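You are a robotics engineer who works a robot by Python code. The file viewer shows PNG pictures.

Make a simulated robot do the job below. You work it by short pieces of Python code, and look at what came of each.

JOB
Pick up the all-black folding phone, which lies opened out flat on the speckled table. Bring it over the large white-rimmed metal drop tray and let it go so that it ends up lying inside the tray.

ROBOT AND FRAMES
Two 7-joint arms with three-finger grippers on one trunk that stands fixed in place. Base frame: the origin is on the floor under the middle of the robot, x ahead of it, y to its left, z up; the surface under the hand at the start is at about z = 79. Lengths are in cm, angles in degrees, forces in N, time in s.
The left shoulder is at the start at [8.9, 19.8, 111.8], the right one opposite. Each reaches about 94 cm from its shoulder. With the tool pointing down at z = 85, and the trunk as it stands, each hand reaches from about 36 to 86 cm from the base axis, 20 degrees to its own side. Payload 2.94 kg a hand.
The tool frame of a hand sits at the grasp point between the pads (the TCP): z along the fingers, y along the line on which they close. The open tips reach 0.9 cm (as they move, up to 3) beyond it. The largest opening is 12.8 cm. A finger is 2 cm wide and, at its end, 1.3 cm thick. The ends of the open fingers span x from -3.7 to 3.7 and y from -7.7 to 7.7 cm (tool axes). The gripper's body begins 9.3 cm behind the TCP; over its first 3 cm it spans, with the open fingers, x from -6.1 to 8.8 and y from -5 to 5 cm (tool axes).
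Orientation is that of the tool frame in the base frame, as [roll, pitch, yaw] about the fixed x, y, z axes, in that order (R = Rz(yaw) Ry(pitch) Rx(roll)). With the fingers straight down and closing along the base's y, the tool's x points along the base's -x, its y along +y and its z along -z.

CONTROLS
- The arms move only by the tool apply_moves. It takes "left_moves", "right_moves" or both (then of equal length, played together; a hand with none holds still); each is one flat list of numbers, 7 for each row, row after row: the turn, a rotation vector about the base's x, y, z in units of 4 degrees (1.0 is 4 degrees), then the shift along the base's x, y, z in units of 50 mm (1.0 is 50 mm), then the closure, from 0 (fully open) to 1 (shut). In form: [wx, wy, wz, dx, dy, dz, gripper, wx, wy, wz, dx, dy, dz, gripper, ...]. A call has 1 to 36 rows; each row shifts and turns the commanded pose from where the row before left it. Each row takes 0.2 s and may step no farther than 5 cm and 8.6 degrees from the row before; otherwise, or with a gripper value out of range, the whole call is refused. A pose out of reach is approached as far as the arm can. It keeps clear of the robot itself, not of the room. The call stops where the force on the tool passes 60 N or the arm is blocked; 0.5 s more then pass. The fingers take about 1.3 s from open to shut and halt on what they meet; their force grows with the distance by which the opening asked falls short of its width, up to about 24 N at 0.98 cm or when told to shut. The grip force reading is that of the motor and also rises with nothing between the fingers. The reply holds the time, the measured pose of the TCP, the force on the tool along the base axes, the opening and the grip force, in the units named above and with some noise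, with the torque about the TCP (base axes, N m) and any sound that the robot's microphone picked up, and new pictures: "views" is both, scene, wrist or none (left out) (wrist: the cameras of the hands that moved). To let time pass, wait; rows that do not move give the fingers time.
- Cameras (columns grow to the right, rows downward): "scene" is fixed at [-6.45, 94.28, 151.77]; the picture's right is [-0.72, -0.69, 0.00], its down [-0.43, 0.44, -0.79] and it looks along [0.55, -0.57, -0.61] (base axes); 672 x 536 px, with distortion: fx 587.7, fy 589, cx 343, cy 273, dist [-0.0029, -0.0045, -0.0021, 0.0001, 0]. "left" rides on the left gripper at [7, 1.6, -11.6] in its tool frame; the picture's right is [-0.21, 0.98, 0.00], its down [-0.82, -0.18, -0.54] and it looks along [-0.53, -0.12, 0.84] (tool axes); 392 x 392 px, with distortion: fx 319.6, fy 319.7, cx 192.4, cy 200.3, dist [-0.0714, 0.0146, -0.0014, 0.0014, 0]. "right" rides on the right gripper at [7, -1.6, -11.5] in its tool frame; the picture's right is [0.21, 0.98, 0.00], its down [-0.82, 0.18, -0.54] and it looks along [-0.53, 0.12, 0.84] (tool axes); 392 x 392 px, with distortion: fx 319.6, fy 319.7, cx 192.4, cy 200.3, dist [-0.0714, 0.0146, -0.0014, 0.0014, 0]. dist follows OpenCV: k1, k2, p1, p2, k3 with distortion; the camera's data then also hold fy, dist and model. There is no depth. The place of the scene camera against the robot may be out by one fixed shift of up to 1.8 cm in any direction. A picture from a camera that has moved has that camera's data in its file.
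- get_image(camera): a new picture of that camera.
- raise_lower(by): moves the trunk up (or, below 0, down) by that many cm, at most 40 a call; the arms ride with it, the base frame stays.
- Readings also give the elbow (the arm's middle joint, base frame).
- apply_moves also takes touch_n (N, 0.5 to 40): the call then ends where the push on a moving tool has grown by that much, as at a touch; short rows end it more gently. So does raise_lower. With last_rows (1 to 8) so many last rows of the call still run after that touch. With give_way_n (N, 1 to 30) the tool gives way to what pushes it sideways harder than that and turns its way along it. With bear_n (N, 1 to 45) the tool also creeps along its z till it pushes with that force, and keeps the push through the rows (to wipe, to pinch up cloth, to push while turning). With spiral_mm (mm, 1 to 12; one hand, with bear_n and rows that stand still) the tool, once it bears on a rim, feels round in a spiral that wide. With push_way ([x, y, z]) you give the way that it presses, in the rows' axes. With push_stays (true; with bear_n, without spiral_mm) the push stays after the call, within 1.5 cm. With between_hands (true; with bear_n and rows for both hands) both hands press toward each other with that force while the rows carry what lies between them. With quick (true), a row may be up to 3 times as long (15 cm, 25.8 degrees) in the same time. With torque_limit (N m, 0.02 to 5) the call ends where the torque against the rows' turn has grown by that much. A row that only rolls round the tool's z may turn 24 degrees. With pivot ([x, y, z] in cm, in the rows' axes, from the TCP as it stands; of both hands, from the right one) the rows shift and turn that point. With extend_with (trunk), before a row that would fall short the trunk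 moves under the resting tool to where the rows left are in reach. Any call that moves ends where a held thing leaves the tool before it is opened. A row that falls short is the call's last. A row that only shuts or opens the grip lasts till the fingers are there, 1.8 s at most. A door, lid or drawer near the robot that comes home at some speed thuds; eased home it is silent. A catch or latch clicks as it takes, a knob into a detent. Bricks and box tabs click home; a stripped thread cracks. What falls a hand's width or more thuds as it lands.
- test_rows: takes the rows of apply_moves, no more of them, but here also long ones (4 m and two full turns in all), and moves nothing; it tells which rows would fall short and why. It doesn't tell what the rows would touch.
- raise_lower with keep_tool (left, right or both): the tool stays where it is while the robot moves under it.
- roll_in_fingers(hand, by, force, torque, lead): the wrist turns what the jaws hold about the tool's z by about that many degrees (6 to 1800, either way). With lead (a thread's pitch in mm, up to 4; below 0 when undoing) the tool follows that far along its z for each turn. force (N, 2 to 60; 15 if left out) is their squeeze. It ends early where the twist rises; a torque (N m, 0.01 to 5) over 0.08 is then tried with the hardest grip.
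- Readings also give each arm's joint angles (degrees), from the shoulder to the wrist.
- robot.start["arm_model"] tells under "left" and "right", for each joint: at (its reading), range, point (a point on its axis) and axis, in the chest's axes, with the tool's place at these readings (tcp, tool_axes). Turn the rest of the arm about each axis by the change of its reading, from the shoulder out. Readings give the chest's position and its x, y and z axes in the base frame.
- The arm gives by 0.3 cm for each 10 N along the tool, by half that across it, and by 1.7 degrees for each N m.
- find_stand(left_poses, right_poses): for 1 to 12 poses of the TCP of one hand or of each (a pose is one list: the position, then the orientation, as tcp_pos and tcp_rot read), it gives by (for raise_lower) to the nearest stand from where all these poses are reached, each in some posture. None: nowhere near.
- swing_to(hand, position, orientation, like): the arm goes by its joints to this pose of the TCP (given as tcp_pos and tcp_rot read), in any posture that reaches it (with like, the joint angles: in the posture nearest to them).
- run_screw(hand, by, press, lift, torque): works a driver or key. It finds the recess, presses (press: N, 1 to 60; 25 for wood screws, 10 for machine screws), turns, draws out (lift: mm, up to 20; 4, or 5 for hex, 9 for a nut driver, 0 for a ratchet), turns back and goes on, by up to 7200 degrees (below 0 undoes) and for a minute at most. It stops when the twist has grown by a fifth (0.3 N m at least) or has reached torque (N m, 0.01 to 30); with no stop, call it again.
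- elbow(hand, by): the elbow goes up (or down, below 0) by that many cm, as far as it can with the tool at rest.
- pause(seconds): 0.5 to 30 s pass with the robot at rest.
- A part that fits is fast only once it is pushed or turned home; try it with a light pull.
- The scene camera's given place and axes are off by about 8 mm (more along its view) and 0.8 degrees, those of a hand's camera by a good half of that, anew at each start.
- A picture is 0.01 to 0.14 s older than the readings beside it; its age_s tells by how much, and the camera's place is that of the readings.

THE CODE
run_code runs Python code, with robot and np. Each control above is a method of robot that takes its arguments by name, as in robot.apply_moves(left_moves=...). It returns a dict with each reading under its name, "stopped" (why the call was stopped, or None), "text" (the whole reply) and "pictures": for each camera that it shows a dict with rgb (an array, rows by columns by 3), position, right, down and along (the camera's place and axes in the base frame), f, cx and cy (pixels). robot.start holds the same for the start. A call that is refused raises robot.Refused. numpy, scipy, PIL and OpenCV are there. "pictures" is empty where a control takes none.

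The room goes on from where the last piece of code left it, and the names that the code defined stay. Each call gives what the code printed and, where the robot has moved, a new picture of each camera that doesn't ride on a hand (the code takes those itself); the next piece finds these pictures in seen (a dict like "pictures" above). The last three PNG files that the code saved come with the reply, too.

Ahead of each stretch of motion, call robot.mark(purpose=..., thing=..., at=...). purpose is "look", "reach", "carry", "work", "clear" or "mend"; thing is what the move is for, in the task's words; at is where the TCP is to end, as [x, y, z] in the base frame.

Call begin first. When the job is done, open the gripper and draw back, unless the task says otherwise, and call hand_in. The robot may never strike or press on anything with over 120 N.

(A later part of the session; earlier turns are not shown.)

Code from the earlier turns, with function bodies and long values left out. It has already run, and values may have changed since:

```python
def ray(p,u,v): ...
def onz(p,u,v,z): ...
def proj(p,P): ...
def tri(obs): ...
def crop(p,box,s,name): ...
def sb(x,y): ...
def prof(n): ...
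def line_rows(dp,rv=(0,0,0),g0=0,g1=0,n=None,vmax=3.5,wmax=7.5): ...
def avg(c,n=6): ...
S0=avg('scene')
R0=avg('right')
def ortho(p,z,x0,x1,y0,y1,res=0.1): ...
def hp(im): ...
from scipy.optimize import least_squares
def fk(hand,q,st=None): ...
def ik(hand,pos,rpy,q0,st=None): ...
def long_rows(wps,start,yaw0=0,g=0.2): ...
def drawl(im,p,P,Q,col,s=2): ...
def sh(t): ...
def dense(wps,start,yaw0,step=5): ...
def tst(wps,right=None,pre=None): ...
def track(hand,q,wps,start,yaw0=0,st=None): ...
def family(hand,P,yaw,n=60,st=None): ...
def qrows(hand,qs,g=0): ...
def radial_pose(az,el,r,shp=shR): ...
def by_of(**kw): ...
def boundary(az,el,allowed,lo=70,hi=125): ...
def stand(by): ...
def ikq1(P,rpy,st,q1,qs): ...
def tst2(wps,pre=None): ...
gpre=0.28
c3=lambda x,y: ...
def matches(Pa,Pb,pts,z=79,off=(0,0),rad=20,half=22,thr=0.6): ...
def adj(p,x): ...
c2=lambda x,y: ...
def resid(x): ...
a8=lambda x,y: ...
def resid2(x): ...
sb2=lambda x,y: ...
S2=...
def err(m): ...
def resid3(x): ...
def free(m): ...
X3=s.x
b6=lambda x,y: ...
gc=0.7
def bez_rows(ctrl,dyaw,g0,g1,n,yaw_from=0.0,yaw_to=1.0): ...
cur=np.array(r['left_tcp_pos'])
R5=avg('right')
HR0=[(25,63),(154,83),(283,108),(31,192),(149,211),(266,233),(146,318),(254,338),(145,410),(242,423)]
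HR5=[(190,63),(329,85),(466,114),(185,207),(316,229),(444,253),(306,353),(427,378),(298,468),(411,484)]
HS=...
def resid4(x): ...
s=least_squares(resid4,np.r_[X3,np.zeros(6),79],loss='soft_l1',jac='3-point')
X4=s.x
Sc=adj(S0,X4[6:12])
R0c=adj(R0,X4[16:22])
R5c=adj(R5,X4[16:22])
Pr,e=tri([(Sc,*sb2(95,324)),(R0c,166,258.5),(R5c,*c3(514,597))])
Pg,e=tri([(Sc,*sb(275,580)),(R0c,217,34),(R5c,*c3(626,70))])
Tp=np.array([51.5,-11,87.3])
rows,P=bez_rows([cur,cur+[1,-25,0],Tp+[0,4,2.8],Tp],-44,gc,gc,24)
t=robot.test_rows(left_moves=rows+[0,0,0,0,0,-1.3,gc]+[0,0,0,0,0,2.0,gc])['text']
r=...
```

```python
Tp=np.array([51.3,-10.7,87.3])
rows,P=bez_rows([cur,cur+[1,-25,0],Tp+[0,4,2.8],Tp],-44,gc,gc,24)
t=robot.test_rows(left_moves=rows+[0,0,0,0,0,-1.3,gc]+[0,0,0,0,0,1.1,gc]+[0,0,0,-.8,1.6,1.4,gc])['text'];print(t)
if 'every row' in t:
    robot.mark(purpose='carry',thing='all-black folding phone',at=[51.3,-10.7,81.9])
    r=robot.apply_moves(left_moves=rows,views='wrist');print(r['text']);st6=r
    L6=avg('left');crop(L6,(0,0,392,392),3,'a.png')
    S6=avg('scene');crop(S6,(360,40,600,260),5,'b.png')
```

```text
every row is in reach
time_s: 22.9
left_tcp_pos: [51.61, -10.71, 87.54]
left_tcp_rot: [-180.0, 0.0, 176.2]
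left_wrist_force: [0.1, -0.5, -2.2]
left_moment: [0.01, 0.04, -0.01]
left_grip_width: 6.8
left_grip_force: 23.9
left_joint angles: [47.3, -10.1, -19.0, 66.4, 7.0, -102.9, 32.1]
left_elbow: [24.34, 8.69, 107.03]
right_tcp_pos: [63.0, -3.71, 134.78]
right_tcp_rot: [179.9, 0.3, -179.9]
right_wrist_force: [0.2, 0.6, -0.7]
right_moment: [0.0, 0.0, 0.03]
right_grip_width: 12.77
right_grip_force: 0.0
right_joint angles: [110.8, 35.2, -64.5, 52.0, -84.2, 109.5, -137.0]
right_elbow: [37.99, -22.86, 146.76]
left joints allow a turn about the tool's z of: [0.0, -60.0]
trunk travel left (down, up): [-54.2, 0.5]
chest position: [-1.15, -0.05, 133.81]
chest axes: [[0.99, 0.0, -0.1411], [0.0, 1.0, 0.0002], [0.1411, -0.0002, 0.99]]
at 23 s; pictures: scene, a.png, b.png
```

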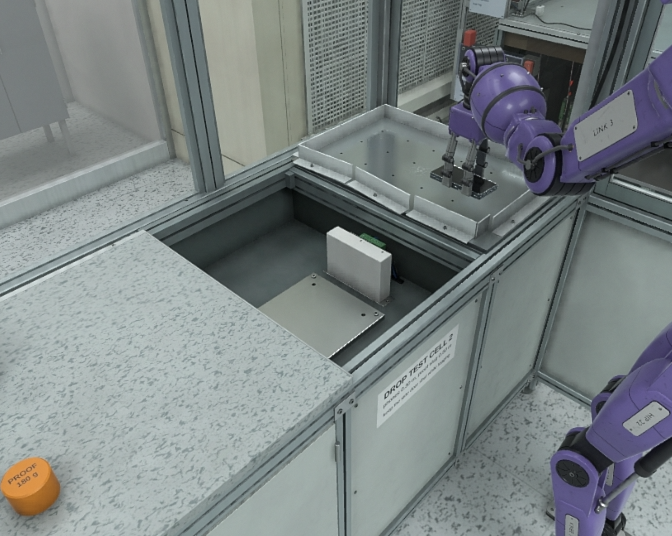

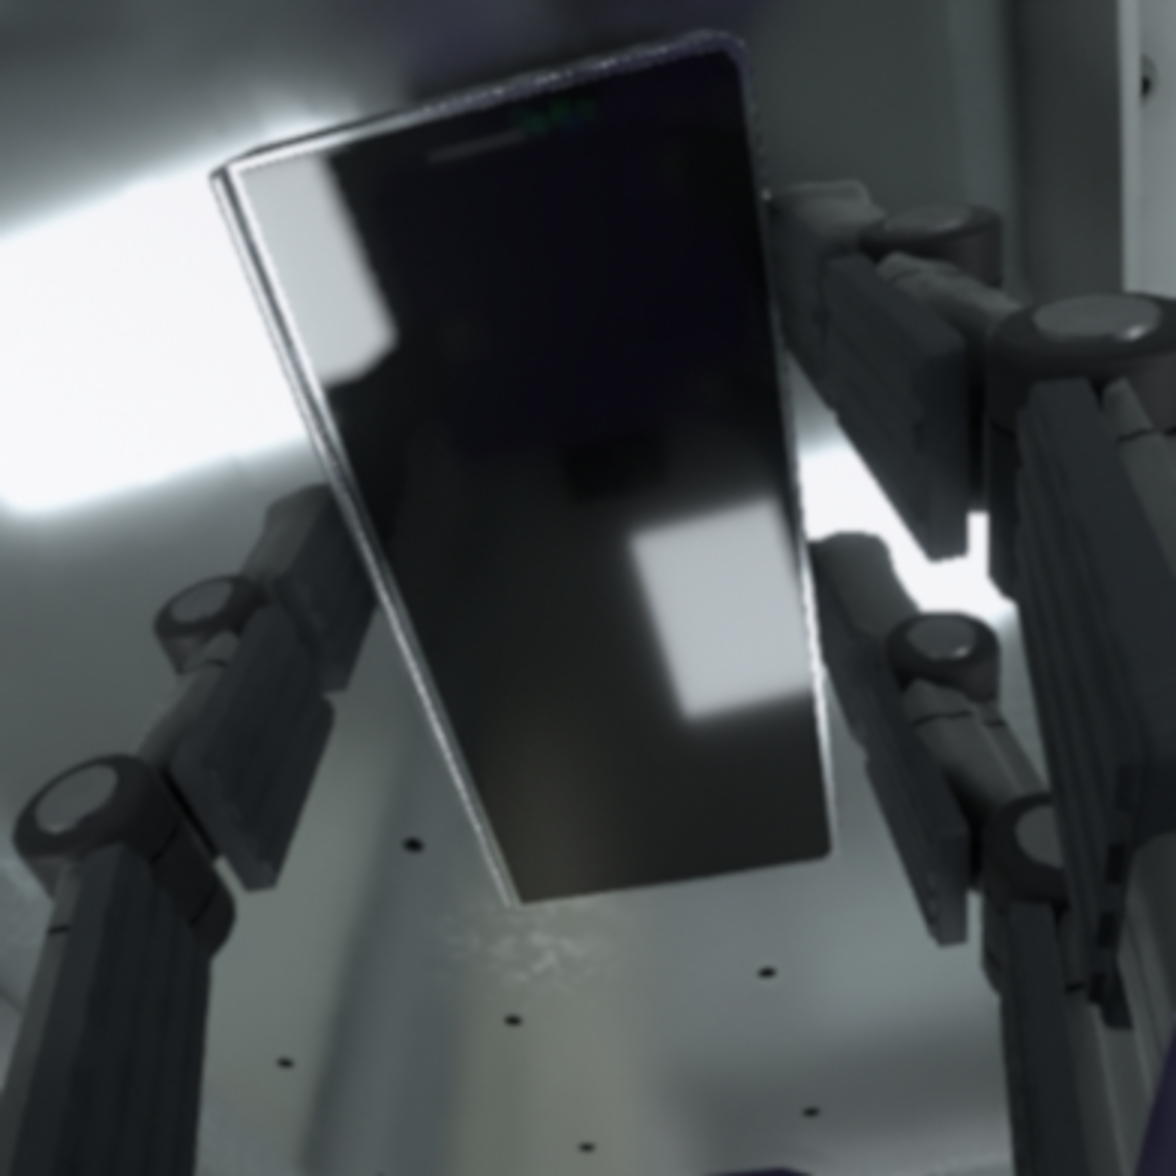

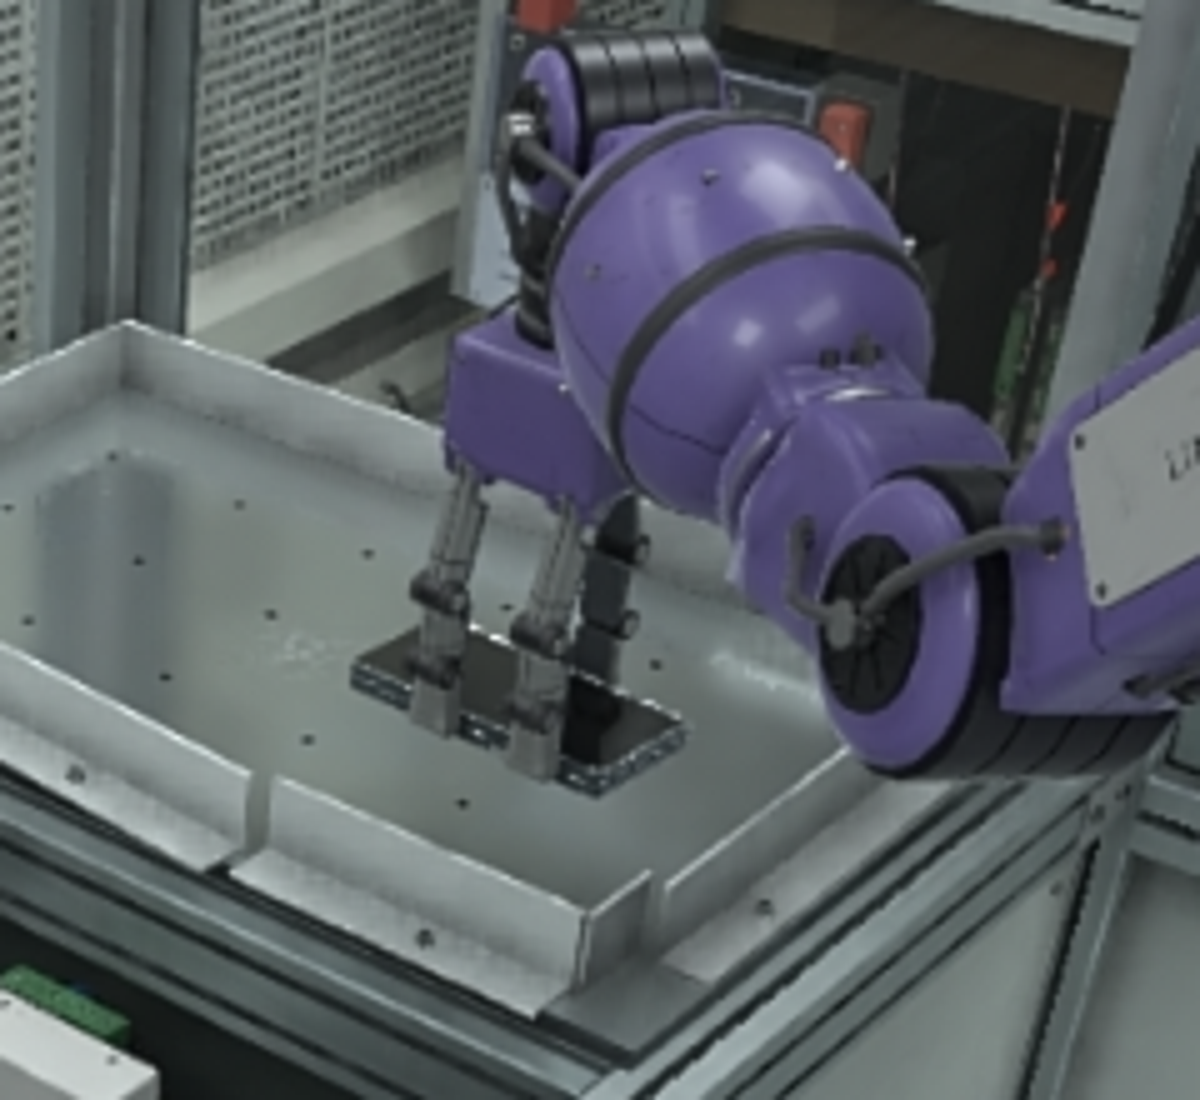

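```python
L6c=adj(L6,X4[:6])
print(tri([(L6c,*c3(413,845)),(R0c,*c2(154,83)),(Sc,*sb(413,471))]),tri([(L6c,*c3(766,972)),(R0c,*c2(266,233)),(Sc,*sb(166,477))]))
print('left wall',onz(L6c,*c3(1122,150),82.5).round(1),onz(L6c,*c3(1018,150),78.9).round(1))
rows=[]
for dz in [.5]*9+[.35,.3,.25,.25,.25,.25,.25,.25]: rows+=[0,0,0,0,0,-dz/5,gc]
t=robot.test_rows(left_moves=rows)['text'];print(t)
if 'every row' in t:
    robot.mark(purpose='carry',thing='all-black folding phone',at=[51.5,-10.7,81.9])
    r=robot.apply_moves(left_moves=rows,touch_n=2.5,views='wrist');print(r['text']);st7=r
    L7=avg('left');crop(L7,(0,0,392,392),3,'a.png')
    S7=avg('scene');crop(S7,(360,40,600,260),5,'b.png')
```

```text
(array([ 63.18, -19.23,  79.12]), [0.28, 0.08, 0.21]) (array([ 71.98, -10.64,  79.04]), [0.28, 0.11, 0.2])
left wall [49.4 -1.2 82.5] [49.8 -1.5 78.9]
every row is in reach
time_s: 26.1
left_tcp_pos: [51.46, -10.69, 82.19]
left_tcp_rot: [-180.0, -0.2, 176.3]
left_wrist_force: [0.0, -0.7, -1.9]
left_moment: [-0.02, 0.04, -0.04]
left_grip_width: 6.8
left_grip_force: 23.6
left_joint angles: [46.4, -10.4, -19.5, 58.6, 6.5, -94.5, 31.5]
left_elbow: [23.69, 8.63, 106.43]
right_tcp_pos: [63.14, -3.78, 134.77]
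right_tcp_rot: [179.9, 0.2, -180.0]
right_wrist_force: [0.1, 0.2, 0.7]
right_moment: [0.04, 0.01, 0.02]
right_grip_width: 12.77
right_grip_force: 0.1
right_joint angles: [110.8, 35.2, -64.6, 52.0, -84.2, 109.5, -136.9]
right_elbow: [37.89, -23.28, 146.7]
left joints allow a turn about the tool's z of: [20.0, -70.0]
trunk travel left (down, up): [-54.2, 0.5]
chest position: [-1.14, -0.02, 133.8]
chest axes: [[0.9899, 0.0, -0.1419], [0.0, 1.0, 0.0], [0.1419, 0.0, 0.9899]]
stopped in row 13 (left hand): the force on the tool changed by as much as was asked; the commanded pose now lies on the row's line, as far along as the tool got
at 26 s; pictures: scene, a.png, b.png
```

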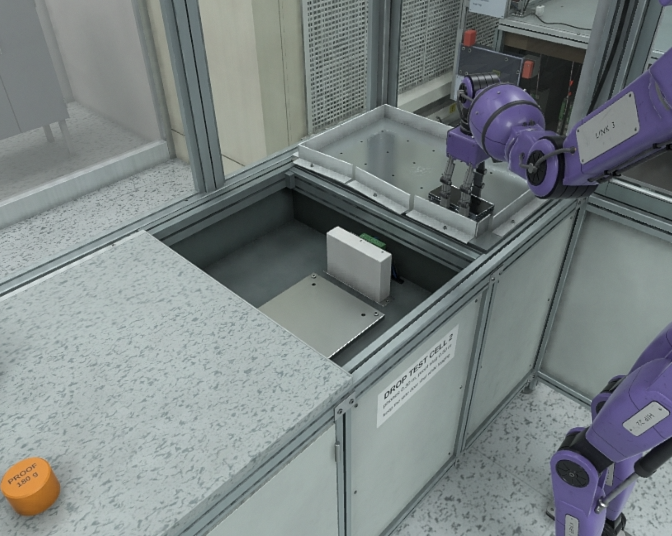

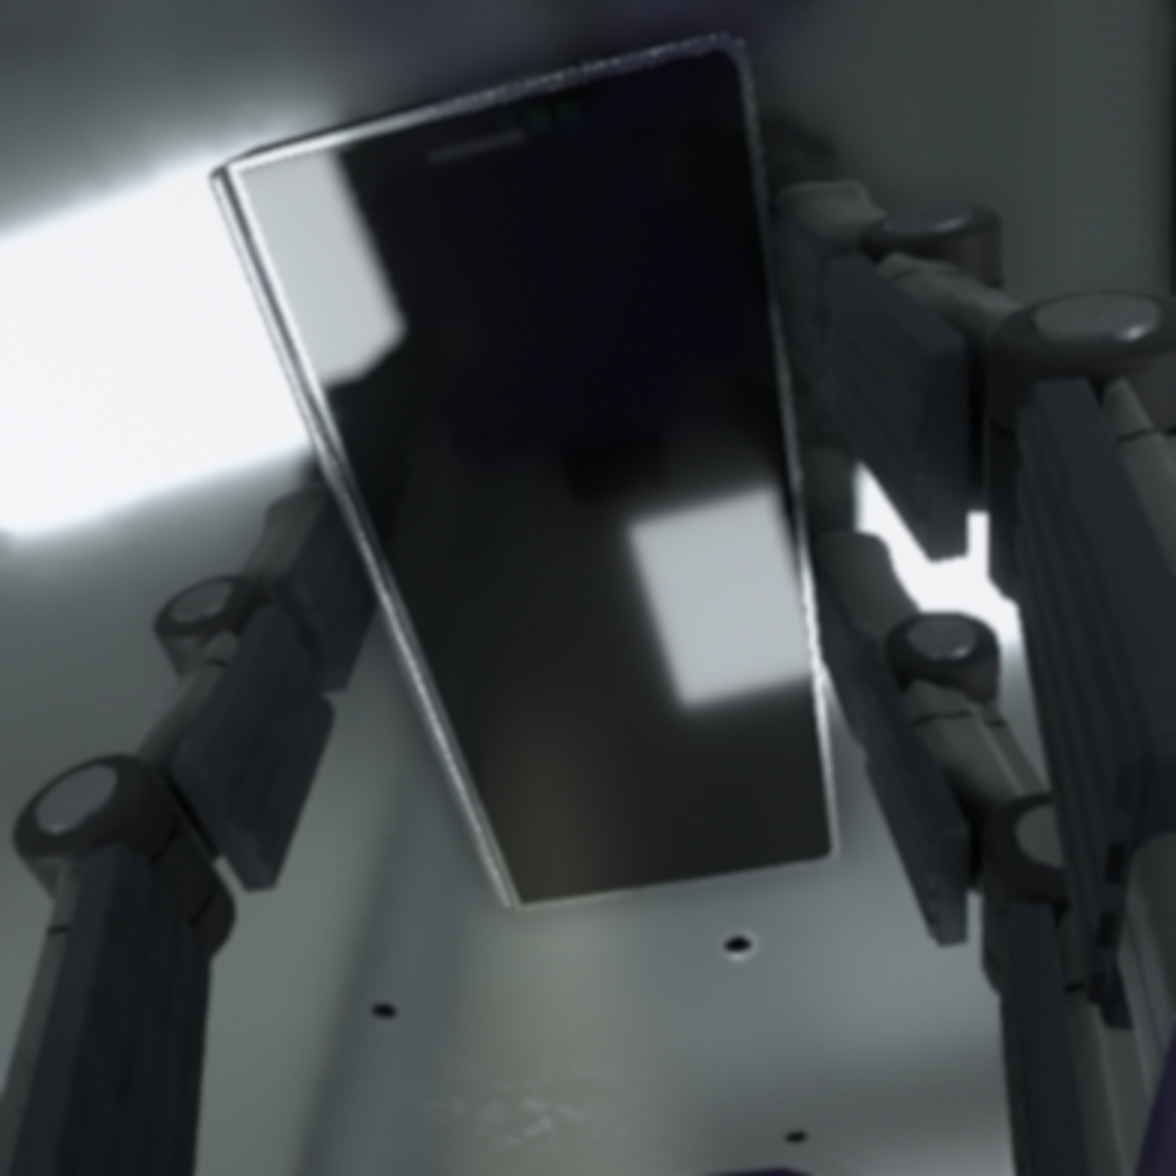

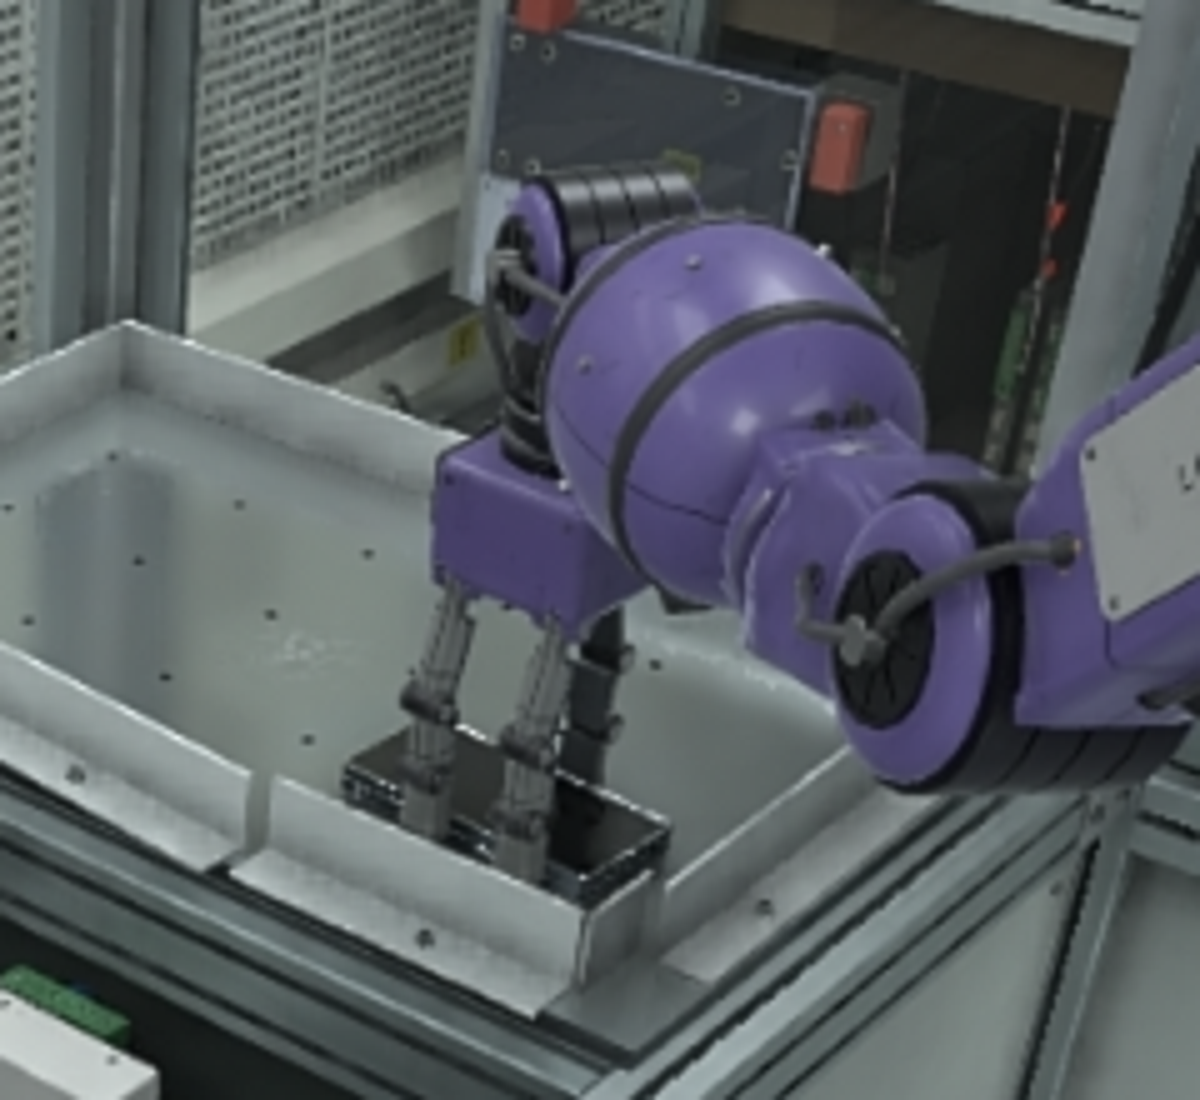

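```python
cur=np.array(st7['left_tcp_pos']);End=np.array([46,4,97.])
rows,P=bez_rows([cur,cur+[0,0,9],End+[3,-9,-3],End],0,gpre,gpre,11)
rows=np.array(rows).reshape(-1,7);rows[:,6]=gpre*np.clip((95-P[1:,2])/7,0,1)
print(np.c_[P[1:],rows[:,6]].round(2))
rows=[0,0,0,0,0,0,gpre]*2+[float(x) for x in rows.ravel()]
t=robot.test_rows(left_moves=rows)['text'];print(t)
if 'every row' in t:
    robot.mark(purpose='clear',thing='all-black folding phone',at=[float(x) for x in End])
    r=robot.apply_moves(left_moves=rows[:7]);print(r['left_grip_width'],r['stopped'])
    if r['left_grip_width']>8:
        r=robot.apply_moves(left_moves=rows[14:],views='wrist');print(r['text']);st8=r
    L8=avg('left');crop(L8,(0,0,392,392),2,'a.png')
    S8=avg('scene');crop(S8,(360,40,600,260),5,'b.png')
    R8=avg('right');crop(R8,(0,0,392,392),2,'c.png')
```

```text
[[ 51.45 -10.67  83.11   0.28]
 [ 51.4  -10.56  84.42   0.28]
 [ 51.25 -10.19  86.34   0.28]
 [ 50.85  -9.22  88.78   0.25]
 [ 50.1   -7.35  91.26   0.15]
 [ 49.11  -4.79  93.26   0.07]
 [ 48.12  -2.1   94.68   0.01]
 [ 47.29   0.24  95.66   0.  ]
 [ 46.68   1.99  96.31   0.  ]
 [ 46.28   3.16  96.72   0.  ]
 [ 46.     4.    97.     0.  ]]
every row is in reach
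9.16 None
time_s: 29.5
left_tcp_pos: [45.95, 3.94, 96.93]
left_tcp_rot: [-180.0, 0.1, 175.8]
left_wrist_force: [-0.3, -0.6, -0.8]
left_moment: [-0.02, 0.02, 0.0]
left_grip_width: 12.8
left_grip_force: 0.0
left_joint angles: [47.1, 25.8, -37.1, 103.9, 47.6, -113.2, 54.5]
left_elbow: [27.72, 29.9, 109.41]
right_tcp_pos: [63.11, -3.77, 134.79]
right_tcp_rot: [179.9, 0.2, -179.9]
right_wrist_force: [-0.2, 0.3, -0.3]
right_moment: [-0.01, -0.03, 0.0]
right_grip_width: 12.77
right_grip_force: 0.1
right_joint angles: [110.7, 35.1, -64.6, 52.0, -84.2, 109.5, -137.0]
right_elbow: [37.87, -22.83, 147.0]
left joints allow a turn about the tool's z of: [0.0, -120.0]
trunk travel left (down, up): [-54.2, 0.5]
chest position: [-1.19, -0.01, 133.82]
chest axes: [[0.99, 0.0, -0.1408], [0.0, 1.0, -0.0001], [0.1408, 0.0001, 0.99]]
at 30 s; pictures: scene, a.png, b.png, c.png
```

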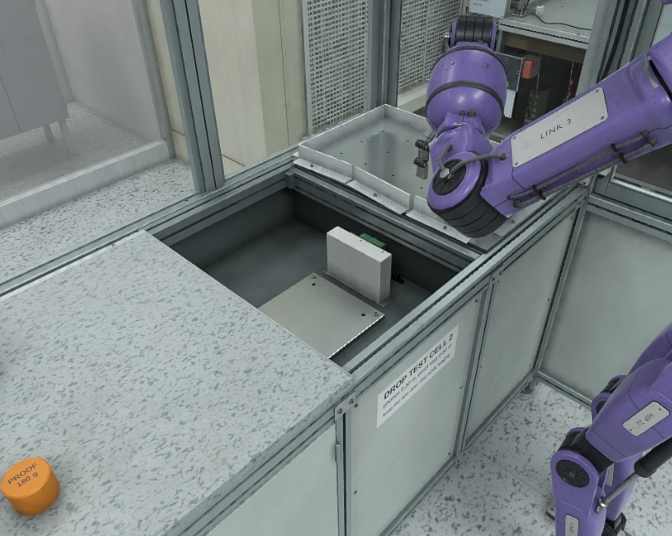

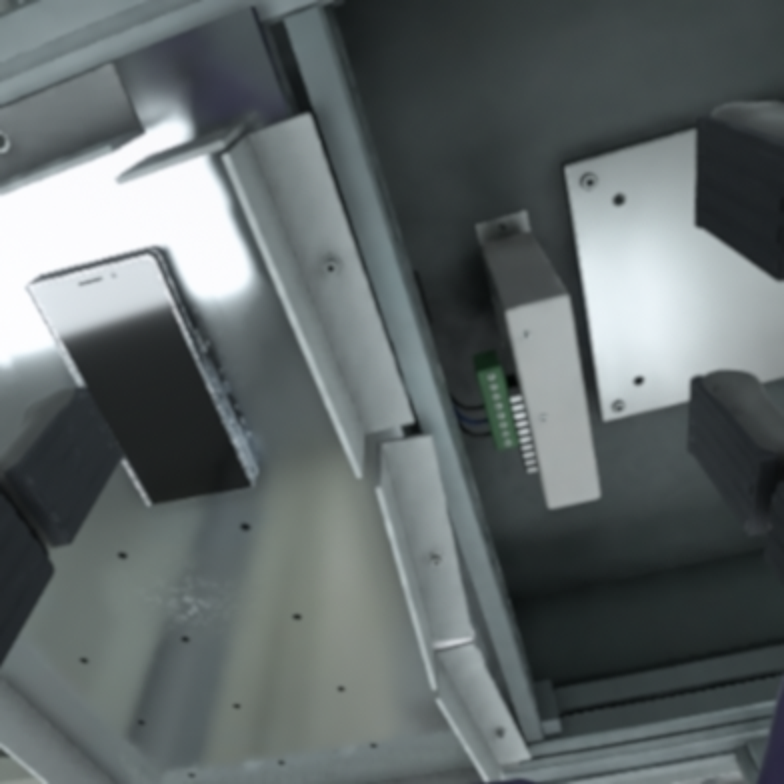

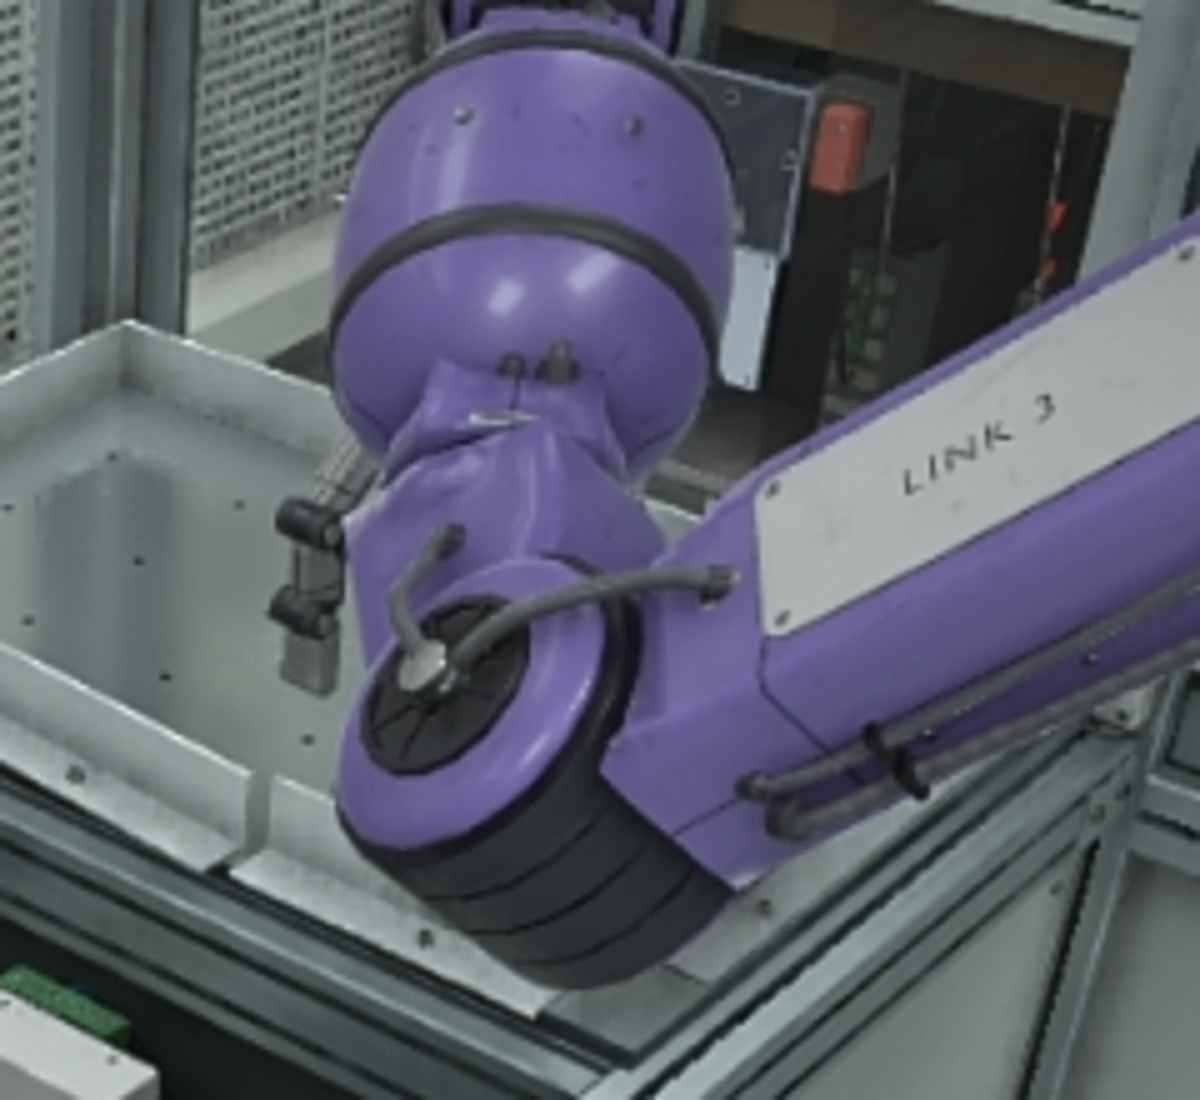

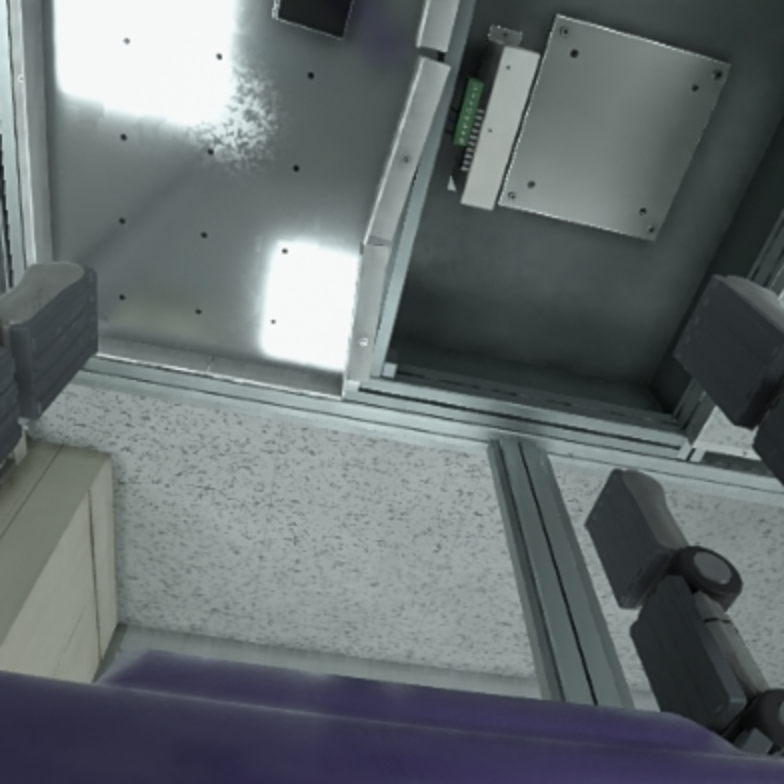

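Request:
hand_in()

```text
Handed in.
```

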